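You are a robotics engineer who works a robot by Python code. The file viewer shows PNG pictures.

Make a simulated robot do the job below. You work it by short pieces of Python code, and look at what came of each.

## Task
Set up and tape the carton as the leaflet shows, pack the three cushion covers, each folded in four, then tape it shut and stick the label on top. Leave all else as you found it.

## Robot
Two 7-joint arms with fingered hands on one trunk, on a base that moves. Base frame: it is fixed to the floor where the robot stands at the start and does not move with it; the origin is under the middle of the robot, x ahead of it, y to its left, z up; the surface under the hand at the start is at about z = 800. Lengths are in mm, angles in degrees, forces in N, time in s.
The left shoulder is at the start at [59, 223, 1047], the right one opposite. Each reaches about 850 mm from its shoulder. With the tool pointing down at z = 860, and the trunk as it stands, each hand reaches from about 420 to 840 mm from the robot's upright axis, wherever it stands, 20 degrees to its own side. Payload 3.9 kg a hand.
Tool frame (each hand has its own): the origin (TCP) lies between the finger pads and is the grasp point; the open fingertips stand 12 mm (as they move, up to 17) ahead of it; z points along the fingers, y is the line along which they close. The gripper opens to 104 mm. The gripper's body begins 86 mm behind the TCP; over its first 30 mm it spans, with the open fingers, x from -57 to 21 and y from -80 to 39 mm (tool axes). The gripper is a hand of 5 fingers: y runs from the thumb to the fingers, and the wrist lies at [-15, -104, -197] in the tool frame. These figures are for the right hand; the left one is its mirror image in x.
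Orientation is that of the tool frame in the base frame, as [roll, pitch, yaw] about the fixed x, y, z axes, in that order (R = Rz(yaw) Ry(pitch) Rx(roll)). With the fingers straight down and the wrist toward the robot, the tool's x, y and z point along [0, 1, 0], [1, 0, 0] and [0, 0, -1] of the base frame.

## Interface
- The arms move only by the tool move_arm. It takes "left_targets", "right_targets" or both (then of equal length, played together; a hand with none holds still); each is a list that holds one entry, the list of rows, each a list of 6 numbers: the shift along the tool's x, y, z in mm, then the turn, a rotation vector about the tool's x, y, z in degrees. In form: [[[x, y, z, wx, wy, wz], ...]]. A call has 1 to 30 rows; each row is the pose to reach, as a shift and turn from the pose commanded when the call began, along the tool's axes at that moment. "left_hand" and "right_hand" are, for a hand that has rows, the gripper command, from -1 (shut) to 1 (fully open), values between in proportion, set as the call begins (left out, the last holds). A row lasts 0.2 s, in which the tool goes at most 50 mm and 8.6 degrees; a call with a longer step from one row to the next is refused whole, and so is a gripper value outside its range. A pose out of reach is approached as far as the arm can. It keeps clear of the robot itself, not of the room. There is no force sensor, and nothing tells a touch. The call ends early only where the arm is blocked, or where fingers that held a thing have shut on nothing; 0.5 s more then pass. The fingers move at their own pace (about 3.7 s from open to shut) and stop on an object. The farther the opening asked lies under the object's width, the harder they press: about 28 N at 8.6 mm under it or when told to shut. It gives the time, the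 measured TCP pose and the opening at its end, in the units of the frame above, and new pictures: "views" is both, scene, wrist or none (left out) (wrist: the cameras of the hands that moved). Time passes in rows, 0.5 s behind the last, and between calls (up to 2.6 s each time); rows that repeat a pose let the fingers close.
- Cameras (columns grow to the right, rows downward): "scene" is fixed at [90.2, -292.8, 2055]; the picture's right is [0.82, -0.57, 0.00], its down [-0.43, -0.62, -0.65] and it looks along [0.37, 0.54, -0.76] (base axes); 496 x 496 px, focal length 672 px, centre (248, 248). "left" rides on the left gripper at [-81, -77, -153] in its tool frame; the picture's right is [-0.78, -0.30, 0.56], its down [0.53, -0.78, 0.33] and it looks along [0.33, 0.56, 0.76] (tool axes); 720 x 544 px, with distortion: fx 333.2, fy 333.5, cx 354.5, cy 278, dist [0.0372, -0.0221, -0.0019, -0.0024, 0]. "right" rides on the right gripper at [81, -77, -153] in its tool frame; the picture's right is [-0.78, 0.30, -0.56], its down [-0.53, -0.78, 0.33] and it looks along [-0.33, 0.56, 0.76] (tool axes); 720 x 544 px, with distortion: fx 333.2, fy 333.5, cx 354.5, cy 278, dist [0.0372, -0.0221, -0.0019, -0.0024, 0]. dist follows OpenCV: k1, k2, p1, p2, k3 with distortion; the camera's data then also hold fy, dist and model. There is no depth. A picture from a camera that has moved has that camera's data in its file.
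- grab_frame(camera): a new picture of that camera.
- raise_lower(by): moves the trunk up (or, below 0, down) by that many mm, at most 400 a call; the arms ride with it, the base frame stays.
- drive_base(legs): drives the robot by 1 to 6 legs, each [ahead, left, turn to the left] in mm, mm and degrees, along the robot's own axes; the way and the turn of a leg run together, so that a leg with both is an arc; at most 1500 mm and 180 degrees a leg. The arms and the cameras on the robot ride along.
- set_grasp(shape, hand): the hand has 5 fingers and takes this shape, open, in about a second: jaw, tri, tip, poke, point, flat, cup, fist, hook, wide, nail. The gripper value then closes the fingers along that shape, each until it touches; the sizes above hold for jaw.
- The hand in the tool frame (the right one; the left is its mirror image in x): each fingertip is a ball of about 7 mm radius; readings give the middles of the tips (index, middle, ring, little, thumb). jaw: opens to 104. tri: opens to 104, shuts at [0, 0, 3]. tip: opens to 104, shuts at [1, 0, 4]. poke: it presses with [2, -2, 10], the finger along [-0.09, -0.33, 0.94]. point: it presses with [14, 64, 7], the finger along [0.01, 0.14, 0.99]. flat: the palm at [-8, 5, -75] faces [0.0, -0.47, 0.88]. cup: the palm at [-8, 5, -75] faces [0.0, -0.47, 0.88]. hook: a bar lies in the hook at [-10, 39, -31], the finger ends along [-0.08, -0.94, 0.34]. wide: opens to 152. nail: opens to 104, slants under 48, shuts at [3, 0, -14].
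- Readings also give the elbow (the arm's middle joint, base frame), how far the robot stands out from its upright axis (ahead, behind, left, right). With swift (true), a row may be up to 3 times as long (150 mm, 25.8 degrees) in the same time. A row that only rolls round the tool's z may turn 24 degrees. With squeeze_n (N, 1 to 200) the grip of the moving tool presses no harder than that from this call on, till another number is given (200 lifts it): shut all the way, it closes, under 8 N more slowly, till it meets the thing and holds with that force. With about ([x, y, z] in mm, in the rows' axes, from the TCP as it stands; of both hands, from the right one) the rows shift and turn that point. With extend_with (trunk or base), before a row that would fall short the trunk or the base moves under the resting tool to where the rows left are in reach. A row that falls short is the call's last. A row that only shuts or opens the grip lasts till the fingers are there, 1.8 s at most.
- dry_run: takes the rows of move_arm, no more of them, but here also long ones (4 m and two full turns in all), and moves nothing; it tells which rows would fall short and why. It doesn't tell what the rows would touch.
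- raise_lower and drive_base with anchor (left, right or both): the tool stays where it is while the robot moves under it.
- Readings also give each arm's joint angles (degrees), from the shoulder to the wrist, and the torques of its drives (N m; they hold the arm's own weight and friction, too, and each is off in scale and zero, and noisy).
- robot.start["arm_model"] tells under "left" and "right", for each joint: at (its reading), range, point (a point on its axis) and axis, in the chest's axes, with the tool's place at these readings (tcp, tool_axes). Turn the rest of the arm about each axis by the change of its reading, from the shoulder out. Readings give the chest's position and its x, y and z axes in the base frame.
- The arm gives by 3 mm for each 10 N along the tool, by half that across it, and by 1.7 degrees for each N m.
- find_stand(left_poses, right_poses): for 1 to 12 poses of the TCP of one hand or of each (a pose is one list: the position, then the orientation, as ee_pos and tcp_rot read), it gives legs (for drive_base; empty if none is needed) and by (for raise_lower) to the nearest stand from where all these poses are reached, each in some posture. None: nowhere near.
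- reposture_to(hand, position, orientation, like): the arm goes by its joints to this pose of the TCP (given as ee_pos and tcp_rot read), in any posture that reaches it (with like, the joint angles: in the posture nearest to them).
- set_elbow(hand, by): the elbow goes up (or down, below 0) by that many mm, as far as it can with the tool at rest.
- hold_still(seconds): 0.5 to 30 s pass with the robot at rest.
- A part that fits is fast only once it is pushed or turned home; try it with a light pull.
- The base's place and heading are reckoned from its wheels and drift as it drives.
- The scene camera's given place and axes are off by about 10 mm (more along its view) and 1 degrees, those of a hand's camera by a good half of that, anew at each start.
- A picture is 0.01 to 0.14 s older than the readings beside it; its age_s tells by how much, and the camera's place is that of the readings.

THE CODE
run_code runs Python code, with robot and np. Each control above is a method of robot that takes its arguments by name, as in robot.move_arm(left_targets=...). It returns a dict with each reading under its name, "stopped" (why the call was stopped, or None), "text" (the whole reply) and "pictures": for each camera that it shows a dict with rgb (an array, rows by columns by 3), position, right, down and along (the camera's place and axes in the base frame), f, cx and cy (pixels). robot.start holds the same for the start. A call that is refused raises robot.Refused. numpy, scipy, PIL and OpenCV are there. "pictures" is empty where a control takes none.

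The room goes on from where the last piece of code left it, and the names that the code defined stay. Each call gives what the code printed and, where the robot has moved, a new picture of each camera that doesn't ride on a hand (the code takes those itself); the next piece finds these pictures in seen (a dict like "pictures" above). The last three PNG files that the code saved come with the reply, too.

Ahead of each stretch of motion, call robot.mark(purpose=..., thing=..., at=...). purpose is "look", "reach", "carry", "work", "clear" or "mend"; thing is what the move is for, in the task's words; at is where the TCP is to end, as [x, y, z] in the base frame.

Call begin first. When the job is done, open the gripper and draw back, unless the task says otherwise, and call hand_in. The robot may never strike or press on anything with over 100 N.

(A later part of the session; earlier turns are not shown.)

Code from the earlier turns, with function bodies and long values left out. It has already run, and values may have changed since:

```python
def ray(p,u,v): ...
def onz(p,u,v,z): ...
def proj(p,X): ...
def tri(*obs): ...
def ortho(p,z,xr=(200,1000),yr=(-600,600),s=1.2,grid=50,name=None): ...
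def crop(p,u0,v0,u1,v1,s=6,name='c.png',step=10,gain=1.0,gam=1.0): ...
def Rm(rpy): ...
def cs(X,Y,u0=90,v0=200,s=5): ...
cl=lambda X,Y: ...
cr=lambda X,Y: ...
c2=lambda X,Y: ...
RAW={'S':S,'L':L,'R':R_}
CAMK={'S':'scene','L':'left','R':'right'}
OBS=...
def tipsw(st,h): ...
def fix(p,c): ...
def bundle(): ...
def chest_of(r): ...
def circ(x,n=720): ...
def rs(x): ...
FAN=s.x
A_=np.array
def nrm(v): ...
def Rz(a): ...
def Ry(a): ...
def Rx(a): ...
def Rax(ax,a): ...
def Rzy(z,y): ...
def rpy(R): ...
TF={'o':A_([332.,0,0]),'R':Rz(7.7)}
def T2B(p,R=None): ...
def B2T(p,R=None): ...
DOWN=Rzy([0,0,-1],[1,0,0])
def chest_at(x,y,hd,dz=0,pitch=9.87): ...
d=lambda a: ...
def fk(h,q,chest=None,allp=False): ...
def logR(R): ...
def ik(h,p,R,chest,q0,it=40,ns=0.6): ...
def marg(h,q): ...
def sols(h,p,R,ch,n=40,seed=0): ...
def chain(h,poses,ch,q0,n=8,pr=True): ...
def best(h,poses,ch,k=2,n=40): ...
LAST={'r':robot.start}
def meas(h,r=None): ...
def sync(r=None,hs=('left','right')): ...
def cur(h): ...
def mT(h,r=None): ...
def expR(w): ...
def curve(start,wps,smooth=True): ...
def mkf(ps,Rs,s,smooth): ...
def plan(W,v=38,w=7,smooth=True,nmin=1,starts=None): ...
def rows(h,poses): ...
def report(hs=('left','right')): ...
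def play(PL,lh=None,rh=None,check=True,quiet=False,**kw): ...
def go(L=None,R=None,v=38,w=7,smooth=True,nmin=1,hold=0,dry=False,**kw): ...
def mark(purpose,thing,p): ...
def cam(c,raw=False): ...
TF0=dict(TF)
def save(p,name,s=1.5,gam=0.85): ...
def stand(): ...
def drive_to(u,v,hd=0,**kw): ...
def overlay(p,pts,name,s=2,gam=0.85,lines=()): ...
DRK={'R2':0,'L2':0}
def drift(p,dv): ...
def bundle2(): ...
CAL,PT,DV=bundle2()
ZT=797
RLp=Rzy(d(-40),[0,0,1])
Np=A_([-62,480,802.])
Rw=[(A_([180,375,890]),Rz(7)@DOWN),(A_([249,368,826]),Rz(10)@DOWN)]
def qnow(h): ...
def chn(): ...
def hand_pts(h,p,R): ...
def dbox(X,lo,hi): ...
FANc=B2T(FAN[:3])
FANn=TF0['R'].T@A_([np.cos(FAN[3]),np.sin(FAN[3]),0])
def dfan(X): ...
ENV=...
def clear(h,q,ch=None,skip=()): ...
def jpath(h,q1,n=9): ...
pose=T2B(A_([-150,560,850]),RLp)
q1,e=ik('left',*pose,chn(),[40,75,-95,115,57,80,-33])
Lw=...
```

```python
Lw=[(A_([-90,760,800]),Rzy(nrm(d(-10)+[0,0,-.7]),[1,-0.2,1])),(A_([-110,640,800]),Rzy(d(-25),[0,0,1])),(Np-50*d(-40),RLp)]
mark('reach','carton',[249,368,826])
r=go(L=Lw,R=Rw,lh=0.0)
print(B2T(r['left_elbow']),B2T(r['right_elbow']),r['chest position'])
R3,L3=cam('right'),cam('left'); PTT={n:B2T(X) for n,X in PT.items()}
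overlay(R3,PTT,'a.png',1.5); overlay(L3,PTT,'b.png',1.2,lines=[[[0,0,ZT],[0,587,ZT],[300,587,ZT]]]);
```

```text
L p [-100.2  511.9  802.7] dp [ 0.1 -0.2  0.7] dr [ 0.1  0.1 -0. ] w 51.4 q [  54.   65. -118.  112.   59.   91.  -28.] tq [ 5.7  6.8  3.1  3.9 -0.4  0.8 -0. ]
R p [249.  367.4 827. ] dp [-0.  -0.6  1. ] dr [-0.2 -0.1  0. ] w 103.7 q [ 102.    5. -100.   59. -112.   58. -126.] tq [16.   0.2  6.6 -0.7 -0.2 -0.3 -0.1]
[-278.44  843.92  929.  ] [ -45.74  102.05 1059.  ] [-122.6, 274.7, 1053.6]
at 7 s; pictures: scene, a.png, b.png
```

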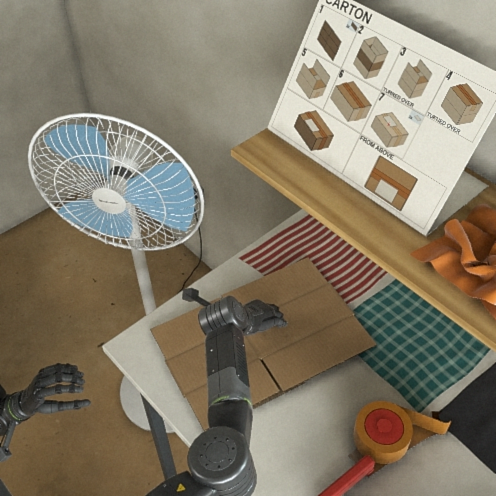

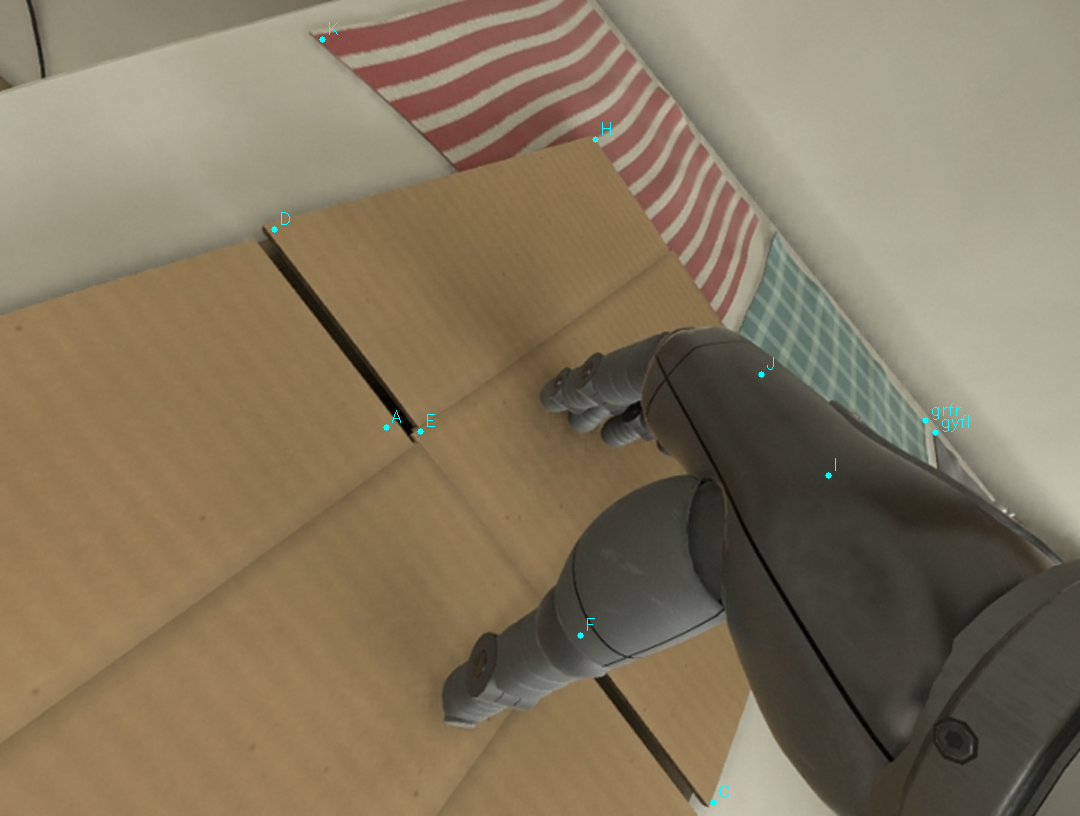

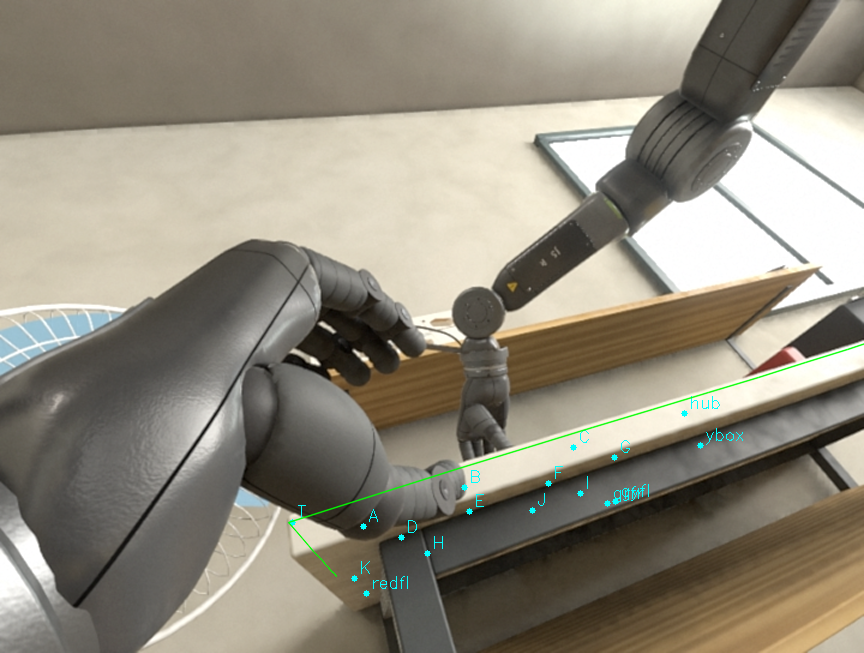

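```python
RAW['R3']=R3['raw'];CAMK['R3']='right';DRK['R3']=0
c15=lambda X,Y: cs(X,Y,0,0,1.5)
for n,uv in dict(D=(266,226),E=(417,431),H=(594,136),K=(309,32),G=(710,806)).items(): OBS[n]['R3']=c15(*uv)
import io,contextlib
CAL,PT,DV=bundle2()
def wrench(h,tq0,r=None):
    r=r or LAST['r']; P_,Rt,pts,axs=fk(h,r[h+'_joint angles'],chest_of(r),True)
    J=np.cross(axs,P_-pts)/1000
    F=np.linalg.lstsq(J,-(A_(r[h+'_joint torques'])-tq0),rcond=None)[0]; return (TF['R'].T@F).round(1)
tq0=A_(LAST['r']['right_joint torques'])
for z in (818,815):
    go(R=(A_([249,368,z]),Rz(10)@DOWN),v=6); print(wrench('right',tq0),LAST['r']['right_fingertips'])
```

```text
{'scene': array([-1.69,  5.6 ,  3.8 ,  0.43, -1.25,  0.57]), 'left': array([ 1.29, -0.24,  4.5 , -0.64,  0.82,  0.1 ]), 'right': array([ 2.57, -2.21,  0.51,  0.6 , -0.43,  0.17])} 23.652962572393427 drift,zt [  0.71  -1.45  -0.14 800.52] [1.   1.92 0.14 1.92]
A [103.8 543.3 807. ] [1.4 1.4 2.2]
B [ 78.7 457.4 806. ] [1.2 1.1 2.2]
C [ 56.  362.3 804.5] [1.1 0.9 2.1]
D [277.2 502.5 815.5] [1.7 1.4 2.3]
E [253.7 416.3 814.8] [1.5 0.9 2.2]
F [231.8 316.9 812.3] [1.3 0.9 1.9]
G [212.2 229.4 813.1] [1.1 0.8 1.7]
H [506.3 448.8 814.3] [2.9 1.5 2.2]
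I [438.7 175.  814.2] [2.7 1.2 2.6]
J [458.7 260.7 816.3] [2.6 1.4 2.5]
K [385.8 570.4 803.5] [2.3 2.  2.1]
T [  1.4 583.1 800.6] [1.2 1.4 1.8]
hub [287.7  28.3 855.2] [2.3 1.2 2.8]
knob [170.6 762.5  41.3] [ 4.5  5.  17.1]
redfl [674.7 562.5 802.5] [7.1 2.9 2.8]
grfr [670.4   4.  802.7] [5.7 2.1 2.7]
gyfl [669.5 -15.8 802.6] [5.7 2.2 2.7]
ybox [ 677.2 -317.7  858.2] [14.5  9.   5.7]
R p [249.5 367.3 823.8] dp [ 0.5 -0.7  5.8] dr [-0.1 -0.8  0. ] w 103.0 q [ 102.    5. -100.   59. -113.   58. -125.] tq [13.2  0.5  4.2 -0.6  0.  -0.   0. ]
[-0.6  0.5  5.4] [[5.9, 58.8, 2.5], [-11.1, 59.1, 3.6], [-28.4, 58.8, 0.3], [-42.8, 57.2, -19.1], [0.1, -59.4, 2.5]]
R p [249.3 367.5 823. ] dp [ 0.3 -0.5  8. ] dr [ 0.  -1.3  0. ] w 102.8 q [ 102.    5. -100.   60. -114.   57. -124.] tq [10.9  0.2  3.1 -0.4  0.3  0.2  0. ]
[-1.1  0.   9.2] [[5.9, 58.8, 2.5], [-11.6, 59.1, 3.3], [-28.4, 58.8, 0.3], [-42.8, 57.2, -19.1], [0.1, -59.4, 2.5]]
at 9 s; pictures: scene
```

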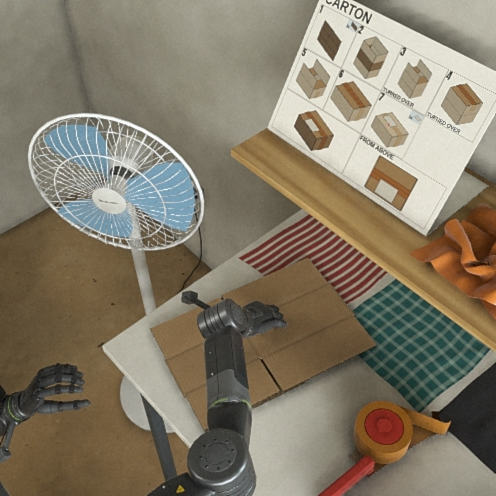

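```python
ZT=800.5
mark('work','carton',[80,361,816])
r=go(R=(A_([80,361,816]),Rz(-17)@DOWN),v=22); print(wrench('right',tq0))
S4,R4,L4=cam('scene'),cam('right'),cam('left')
ortho(S4,808,xr=(-200,700),yr=(-200,700),s=1.0,name='a.png'); save(L4,'b.png',1.2)
```

```text
R p [ 81.6 360.9 821.3] dp [ 1.6 -0.1  5.3] dr [-0.3 -1.   0.3] w 104.0 q [ 107.    9. -103.   99. -121.   90.  -69.] tq [10.8  0.2  4.7 -0.1  0.7  0.4 -0.1]
[1.4 0.9 8.8]
at 11 s; pictures: scene, a.png, b.png
```

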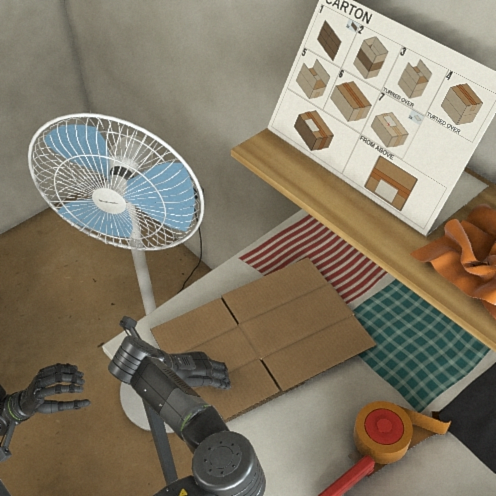

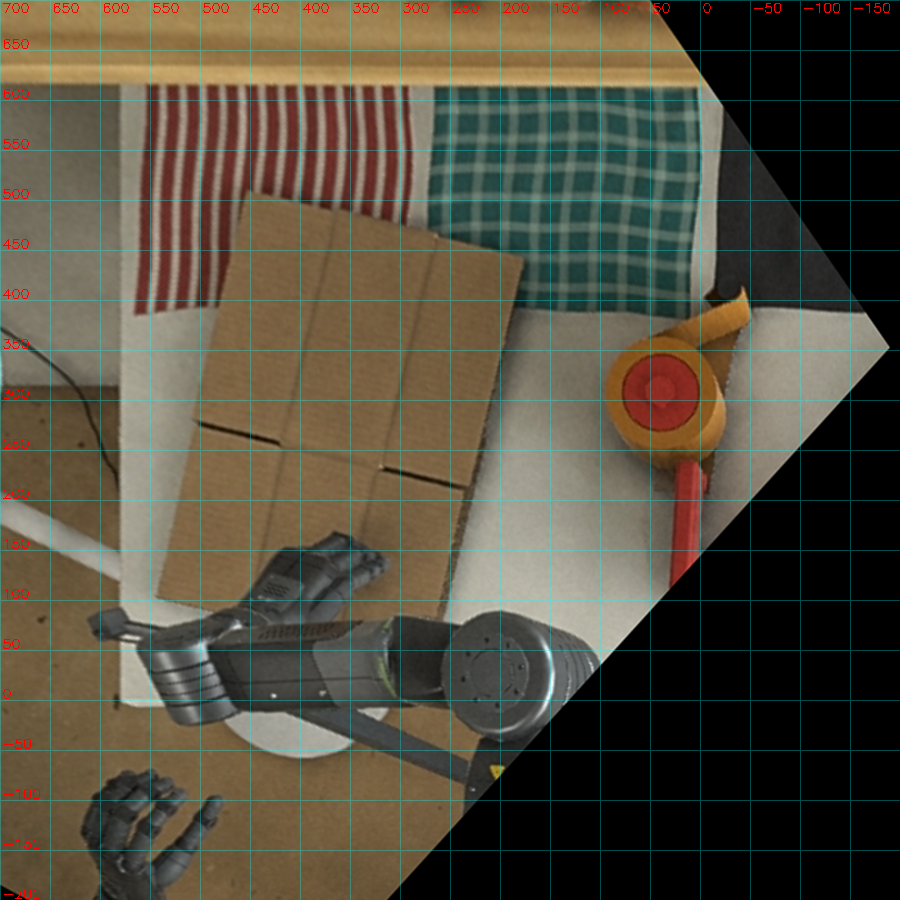

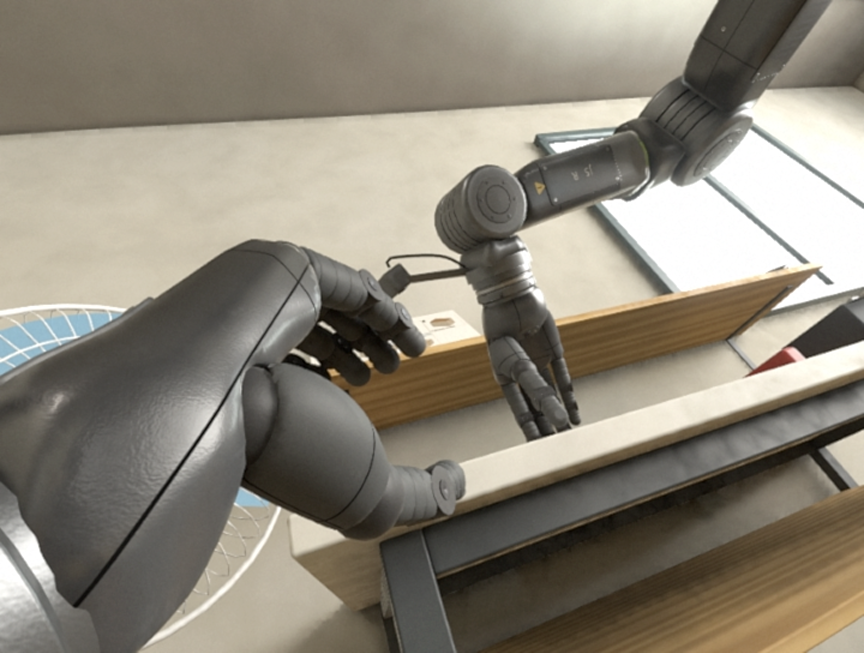

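```python
def at(X,R,c): return (A_(X,float)-R@A_(c,float),R)
cm=[-11,59,3.3]
def Rd(yaw): return Rz(yaw)@Ry(8)@Rx(7)@DOWN
for c in ([6,59,2.5],[-11,59,3.6],[-28,59,.3],[0,-59,2.5]): print((Rd(-13)@(A_(c)-cm)).round(1))
P0=A_([218,257,0.])+7*d(-13)
mark('mend','carton',at(P0+[0,0,813],Rd(-13),cm)[0])
go(R=[at([145,335,842],Rz(-15)@Ry(3)@DOWN,cm),at(P0+[-4,3,836],Rd(-13),cm),at(P0+[0,0,813],Rd(-13),cm)],v=26)
R5=cam('right'); PTT={n:B2T(X) for n,X in PT.items()}; overlay(R5,{k:PTT[k] for k in 'EFG'},'a.png',1.5);
```

```text
[ 4.2 16.3  2.8]
[-0.   0.  -0.3]
[ -3.8 -16.8   0.9]
[-111.1   36.8   18.5]
R p [171.5 278.2 832.6] dp [ 0.6 -0.4  6.8] dr [-0.4 -1.  -0. ] w 102.4 q [ 104.   24.  -98.   88. -115.   73.  -94.] tq [10.7  0.5  4.1 -0.7  0.2  0.2 -0.1]
at 13 s; pictures: scene, a.png
```

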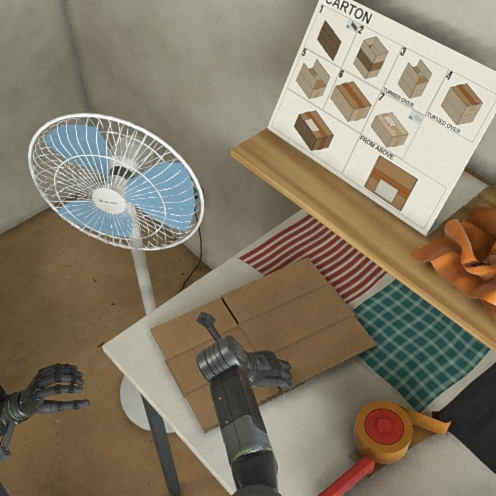

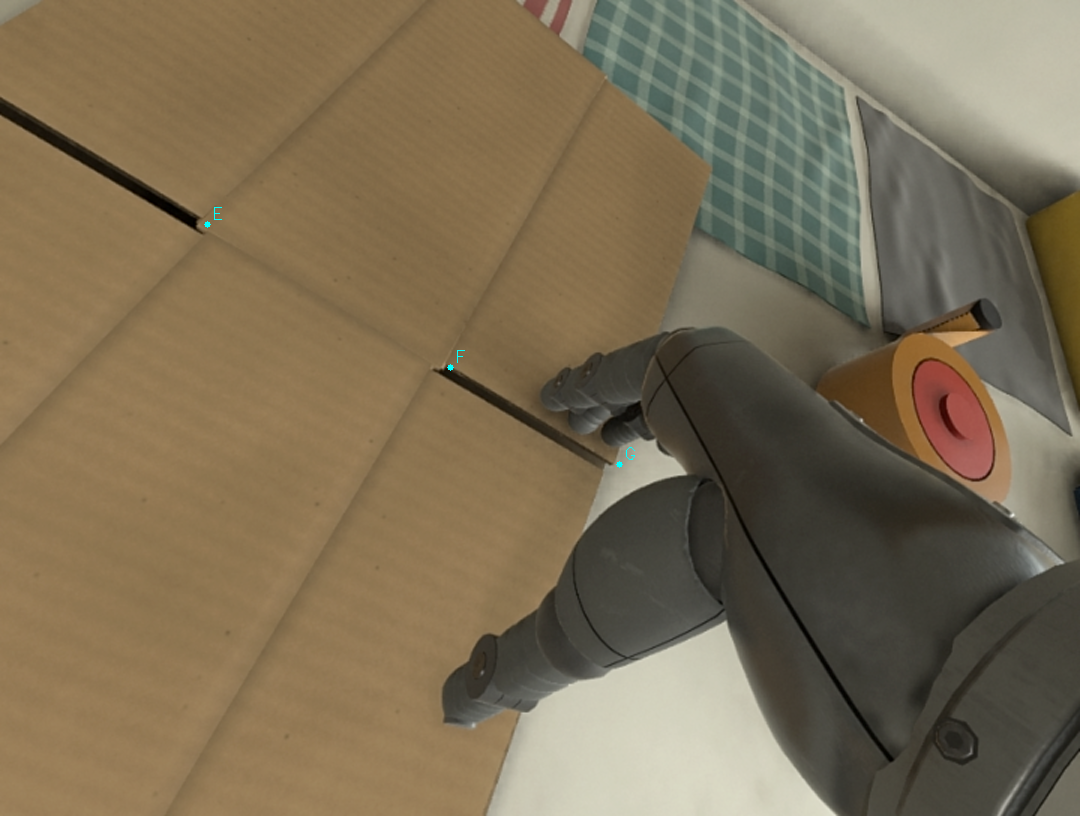

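```python
mark('work','carton',at([45,265,814],Rd(-28),cm)[0])
go(R=at(P0+[-35,3,814],Rd(-15),cm),v=10)
R6=cam('right'); overlay(R6,{k:PTT[k] for k in 'EFG'},'a.png',1.2);
crop(R5,570,180,690,300,8,'b.png',gam=0.7)
```

```text
R p [139.3 282.5 831.3] dp [ 2.6 -1.1  4.5] dr [-0.3 -1.1 -0.1] w 104.0 q [ 105.   26.  -98.   96. -117.   76.  -86.] tq [11.4 -1.3  5.6  1.   0.8  0.4 -0.1]
at 14 s; pictures: scene, a.png, b.png
```

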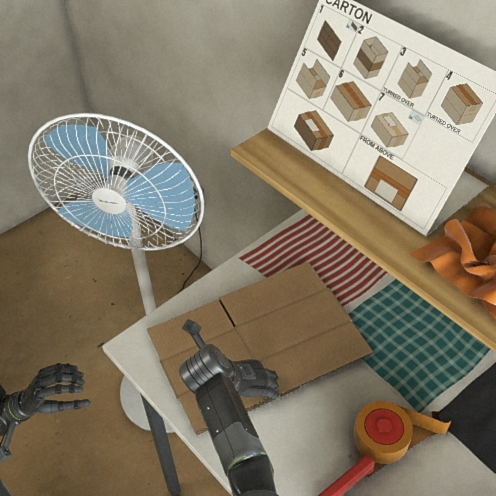

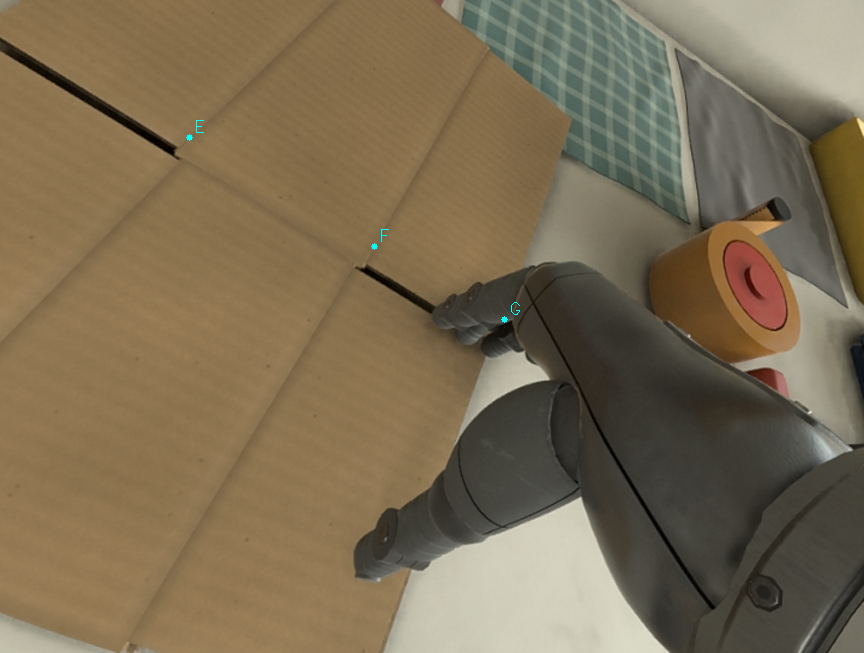

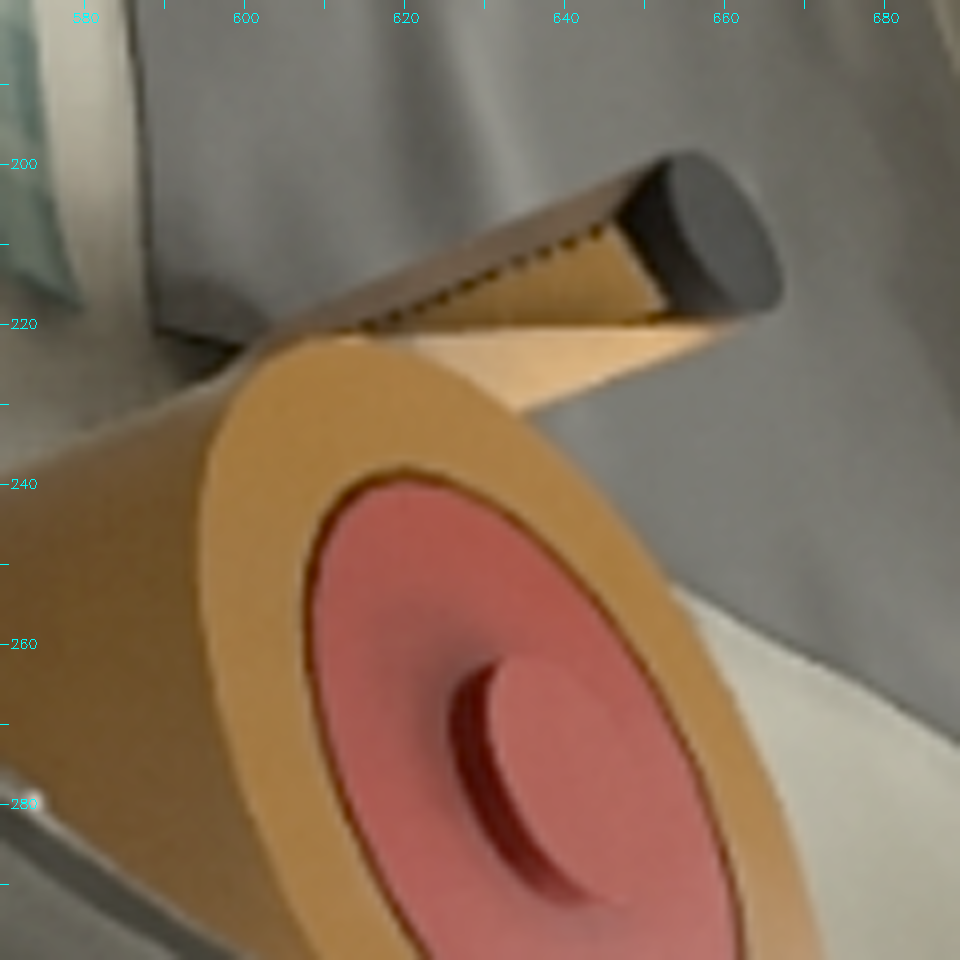

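```python
c12=lambda X,Y: cs(X,Y,0,0,1.2)
def tipsT(h): p,R=mT(h); return p+A_(LAST['r'][h+'_fingertips'])@R.T
print(tipsT('right'))
print([onz(R6,*c12(*uv),812).round(1) for uv in [(362,267),(433,310),(176,152),(10,45),(571,121),(128,648)]])
crop(R6,280,190,460,330,6,'a.png',gam=0.7)
```

```text
[[196.87 274.26 822.2 ]
 [194.04 257.31 819.36]
 [187.93 240.25 820.53]
 [184.08 224.02 838.08]
 [ 82.24 298.59 836.58]]
[array([216.6, 321.2, 812. ]), array([204.3, 276.5, 812. ]), array([244.5, 419.4, 812. ]), array([268. , 493.9, 812. ]), array([419.6, 170.6, 812. ]), array([ 46.5, 370.9, 812. ])]
at 14 s; pictures: a.png
```

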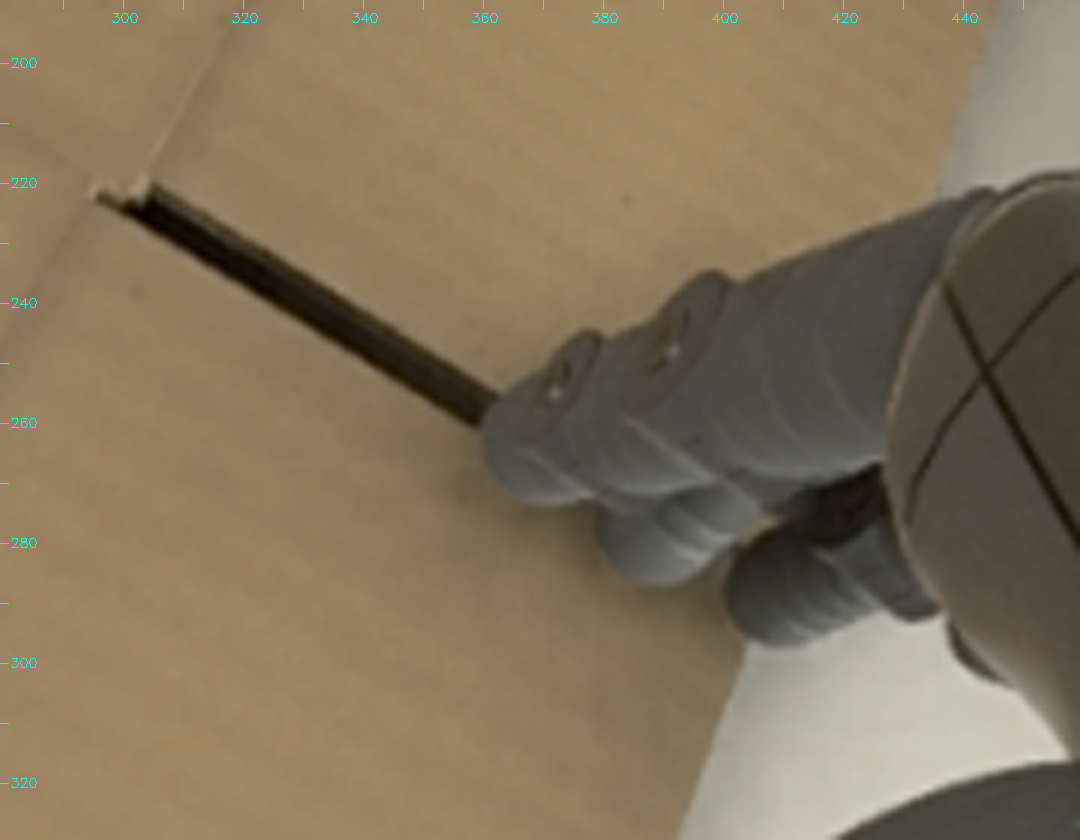

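```python
go(R=at([115,263,813],Rd(-21),cm),v=14)
R6=cam('right'); print(tipsT('right')[:3]); ortho(R6,812,xr=(-100,500),yr=(100,650),s=1.3,name='a.png');
```

```text
R p [ 67.2 292.8 831.2] dp [ 2.4 -0.7  5.4] dr [-0.1 -1.1  0. ] w 104.0 q [ 105.   26.  -98.  111. -118.   86.  -68.] tq [ 9.7 -0.4  4.8  0.5  0.9  0.2  0. ]
[[123.66 278.79 822.02]
 [118.21 262.51 818.82]
 [111.28 245.88 820.24]]
at 16 s; pictures: scene, a.png
```

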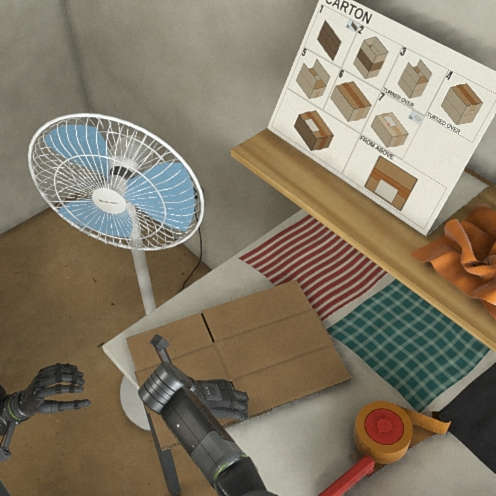

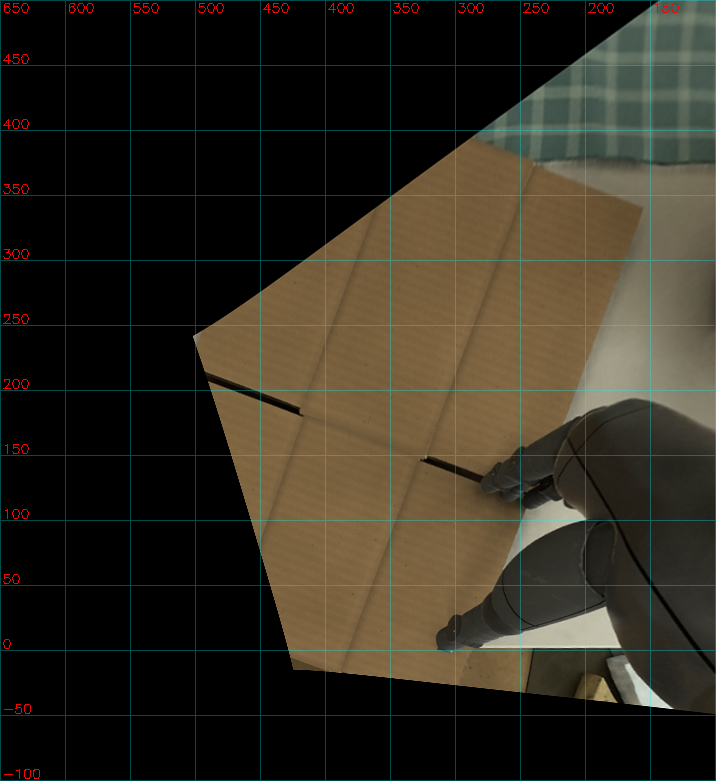

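```python
go(R=at([53,267,812.5],Rd(-26),cm),v=14)
R6=cam('right'); L6=cam('left'); print(tipsT('right')[:3]); ortho(R6,810,xr=(-150,400),yr=(100,650),s=1.3,name='a.png'); save(L6,'b.png',1.3)
```

```text
R p [  8.  300.4 831.1] dp [ 2.4 -1.3  5.8] dr [-0.5 -1.4  0.3] w 104.0 q [ 106.   24.  -98.  120. -117.   94.  -54.] tq [ 9.  -0.4  3.9  0.8  1.1 -0.  -0.1]
[[ 63.14 281.72 822.31]
 [ 56.55 265.86 819.12]
 [ 48.08 249.95 820.59]]
at 17 s; pictures: scene, a.png, b.png
```

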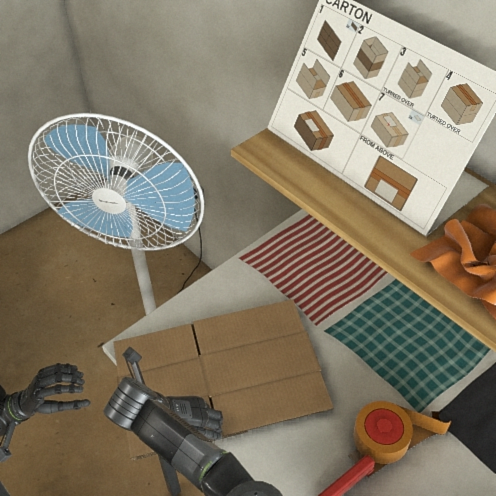

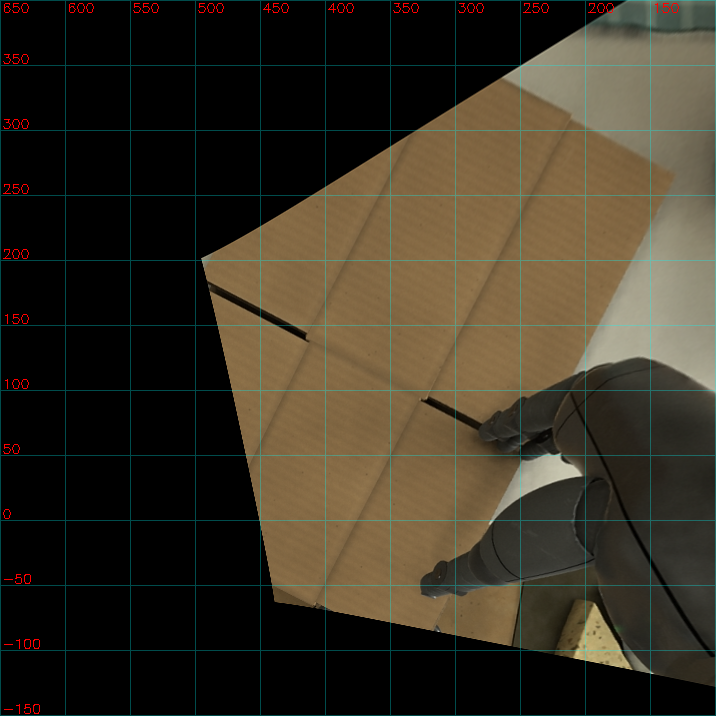

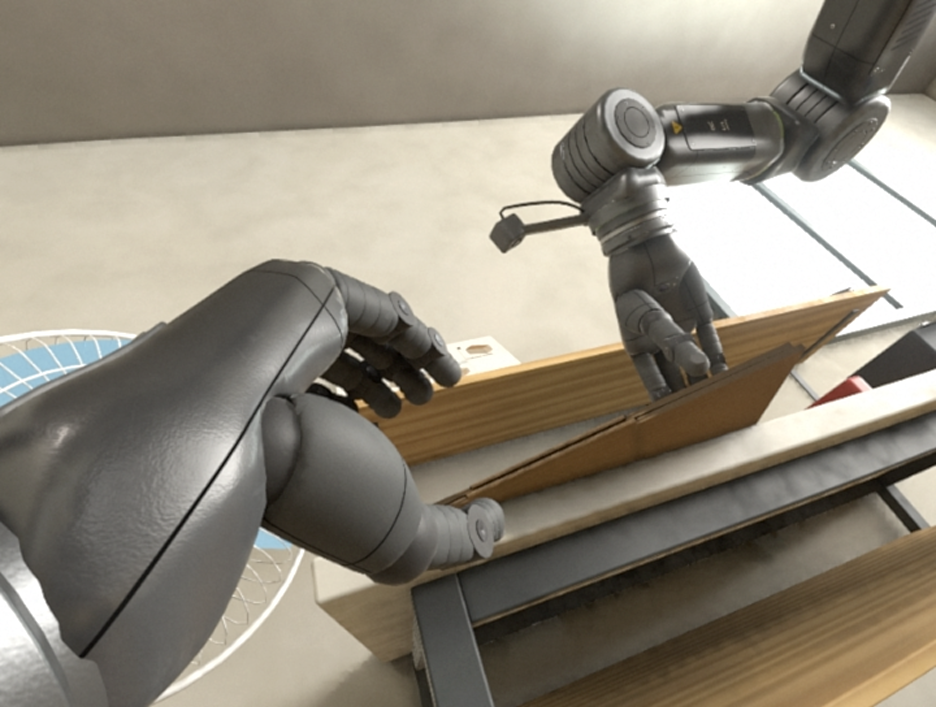

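```python
psi0=-27.5; N0=A_([-44,451,0.])
def Rroll(psi,rho): return Rzy(d(psi),np.sin(np.radians(rho))*d(psi+90)+np.cos(np.radians(rho))*A_([0,0,1]))
G0=N0-22*d(psi0+90)+37*d(psi0)+[0,0,804.5]
print(G0)
mark('reach','carton',G0)
go(L=[(G0-62*d(psi0),Rroll(psi0-2,0)),(G0,Rroll(psi0,0))],v=24,lh=-0.3)
L7=cam('left'); save(L7,'a.png',1.2)
r=go(L=(G0,Rroll(psi0,0)),lh=-1,hold=1); print(r['left_fingertips'])
L7=cam('left'); save(L7,'b.png',1.2)
```

```text
[-21.34 414.4  804.5 ]
L p [-21.4 413.5 804.9] dp [-0.1 -0.9  0.4] dr [-0.2  0.  -0.3] w 36.9 q [  53.   45. -109.  110.   77.   86.  -48.] tq [ 8.4  2.8  4.2  4.1 -0.6  0.5 -0. ]
L p [-21.7 414.2 806.6] dp [-0.4 -0.2  2.1] dr [ 0.1 -0.4 -0.2] w 0.0 q [  53.   45. -109.  110.   77.   86.  -49.] tq [ 7.4  3.8  2.8  3.7 -0.   0.   0.1]
[[-6.9, 6.7, 4.1], [10.6, 6.5, 4.0], [27.4, 6.0, 0.9], [43.1, 6.0, -12.1], [-0.3, -11.1, 2.8]]
at 22 s; pictures: scene, a.png, b.png
```

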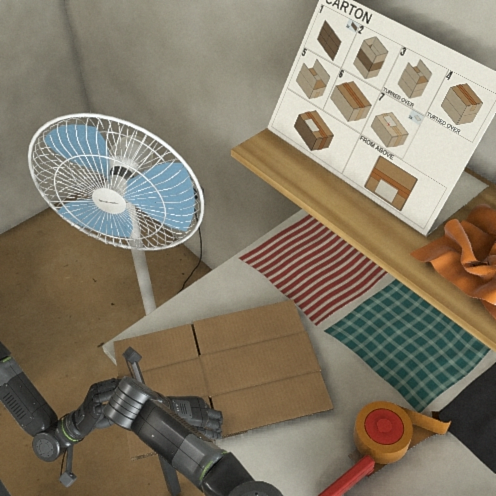

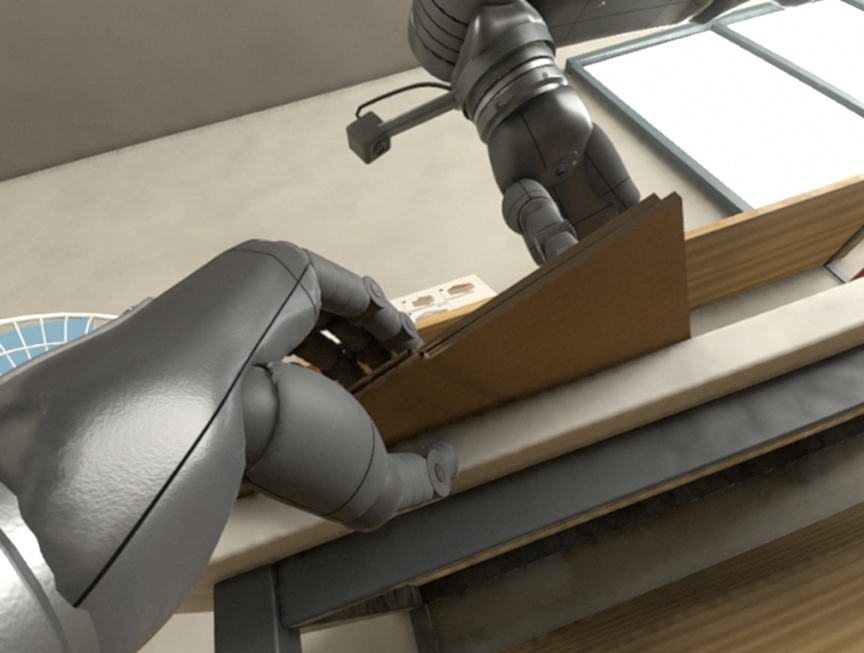

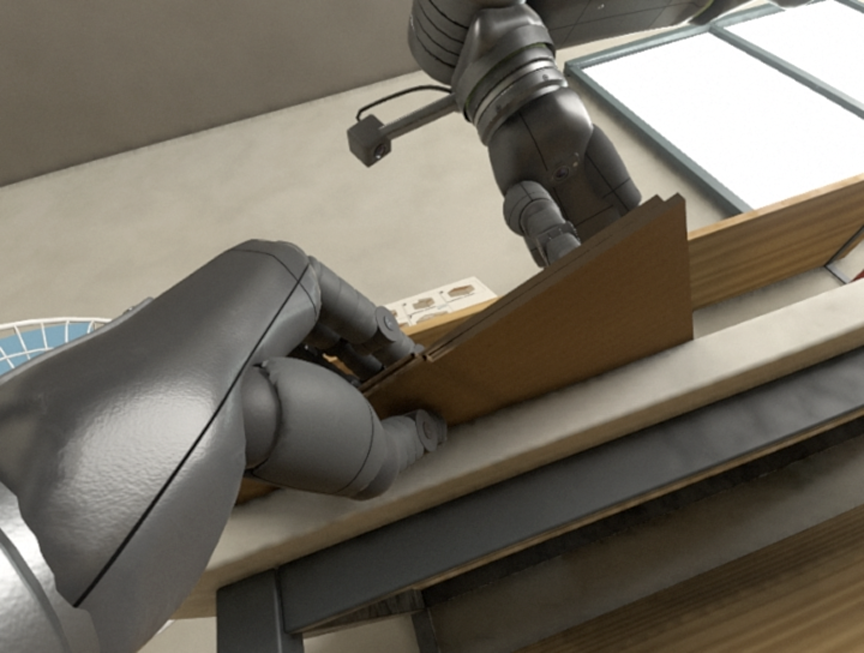

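```python
pR,RR=cur('right')
Rw=[(pR+[8,-15,45],RR),(A_([70,120,960]),Rzy([0,.35,-1],[1,0,0])),(A_([130,-10,1020]),Rzy([0,1,-1],[1,0,0]))]
Lw=[(A_([-30,420,847]),Rroll(-35,15)),(A_([-10,440,898]),Rroll(-48,35)),(A_([45,470,944]),Rroll(-63,60)),(A_([120,493,963.5]),Rroll(-75,90))]
go(R=Rw,dry=True); go(L=Lw,dry=True)
mark('clear','carton',Rw[-1][0])
go(R=Rw,rh=-0.2)
R8=cam('right'); save(R8,'a.png',1.5)
```

```text
12 rows: every row is in reach
right fingertips at the last pose, as now bent (base frame): [[519.0, 21.0, 1023.0], [521.0, 10.0, 1010.0], [523.0, -5.0, 1001.0], [524.0, -29.0, 1004.0], [402.0, 0.0, 1019.0]]
16 rows: every row is in reach
left fingertips at the last pose, as now bent (base frame): [[392.0, 502.0, 971.0], [393.0, 503.0, 953.0], [391.0, 506.0, 937.0], [386.0, 517.0, 921.0], [376.0, 497.0, 964.0]]
R p [ 129.4  -13.1 1021.2] dp [-0.6 -3.1  1.2] dr [-0.1  0.   0. ] w 39.8 q [ 103.   74.  -76.   85.  -61.   60. -156.] tq [ 9.2 -0.2  8.   0.   0.5 -0.9 -0.1]
at 24 s; pictures: scene, a.png
```

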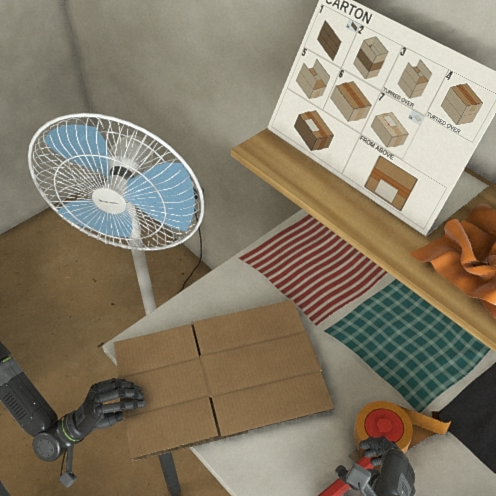

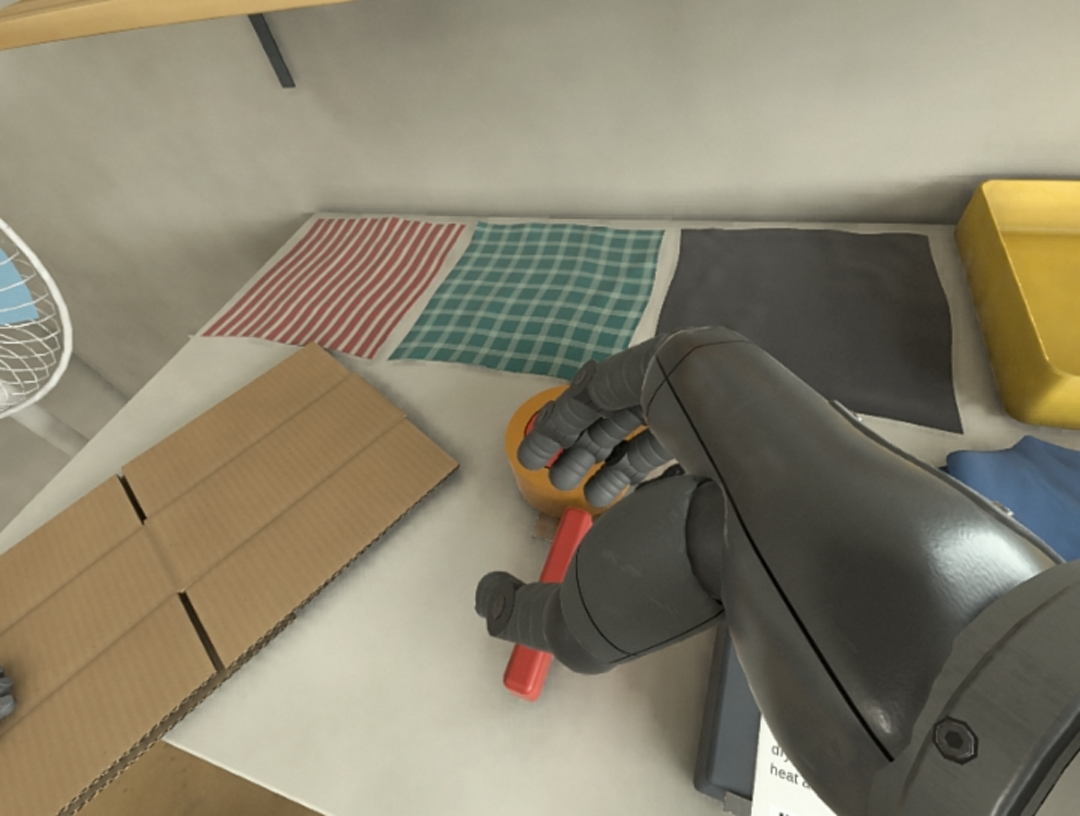

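```python
sync(hs=['right'])
mark('carry','carton',Lw[-1][0])
r=go(L=Lw,v=26,w=5); print(r['left_fingertips'])
R9=cam('right'); L9=cam('left'); save(R9,'a.png',1.3); save(L9,'b.png',1.2)
```

```text
L p [120.4 492.1 965.8] dp [ 0.4 -0.9  2.3] dr [-0.2 -0.   0.1] w 0.0 q [ 87.  70. -93. 115. 116.  15.  54.] tq [ 8.8  1.6  5.7  1.5 -0.3 -0.2 -0.1]
[[-4.8, 4.7, 4.5], [10.5, 5.4, 2.4], [27.9, 6.9, -0.3], [42.6, 5.0, -11.5], [-0.6, -12.0, 2.8]]
at 29 s; pictures: scene, a.png, b.png
```

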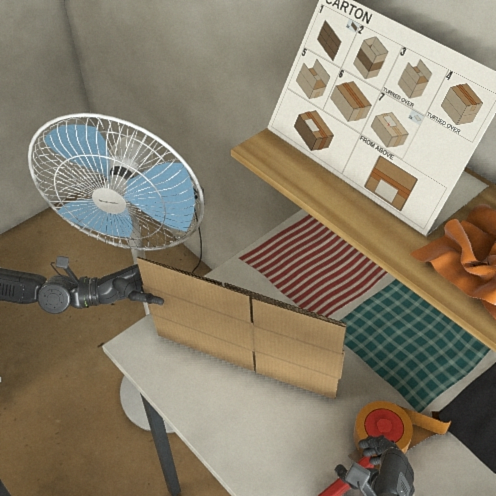

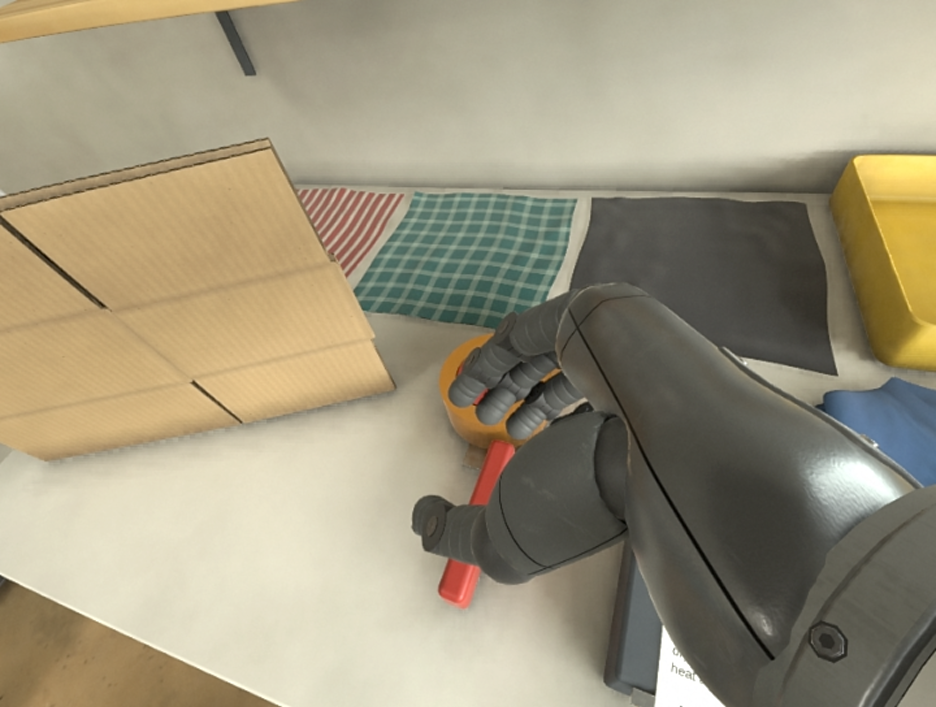

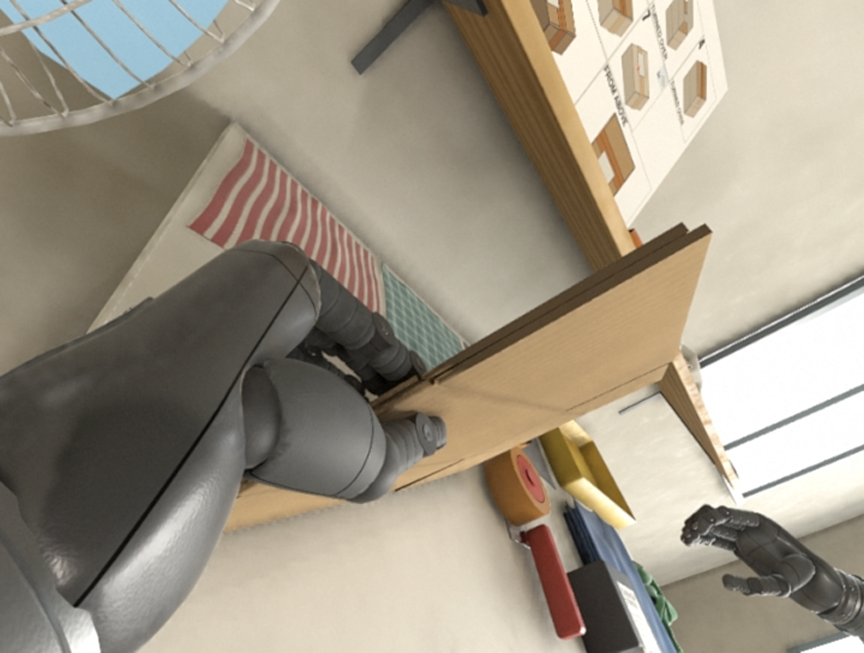

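```python
S9=cam('scene'); c13=lambda X,Y: cs(X,Y,0,0,1.3)
print('TR',tri((S9,346.5,324),(R9,*c13(271,147)),(L9,*c12(675,361))))
print('BR',tri((S9,334.5,397),(R9,*c13(394,391))),onz(R9,*c13(394,391),805))
print('TL',tri((S9,138,259),(L9,*c12(711,233))))
print('BL',tri((S9,160,336),(R9,*c13(47,460))),onz(R9,*c13(47,460),801))
print('Bslot',onz(R9,*c13(241,422),803))
print('F wall top',tri((S9,343.5,347),(R9,*c13(338,262))))
ortho(R8,803,xr=(0,750),yr=(-450,600),s=1.2,name='a.png')
crop(S9,120,240,370,420,4,'b.png')
print('label',tri((R9,*c13(607,683)),(R8,*c15(697,790))))
```

```text
TR (array([ 274.9,  144.2, 1090.7]), [5.6, 9.2, 13.7])
BR (array([278.5, 148.2, 813.1]), [1.7, 1.7]) [281.56 153.44 805.  ]
TL (array([  97.8,  512.5, 1084.7]), [3.3, 3.3])
BL (array([108.7, 509.9, 813.7]), [1.9, 1.9]) [112.37 530.85 801.  ]
Bslot [207.99 316.67 803.  ]
F wall top (array([292.8, 154.3, 977.8]), [0.9, 0.9])
label (array([ 70.3, -82.1, 976.6]), [0.5, 0.5])
at 29 s; pictures: a.png, b.png
```

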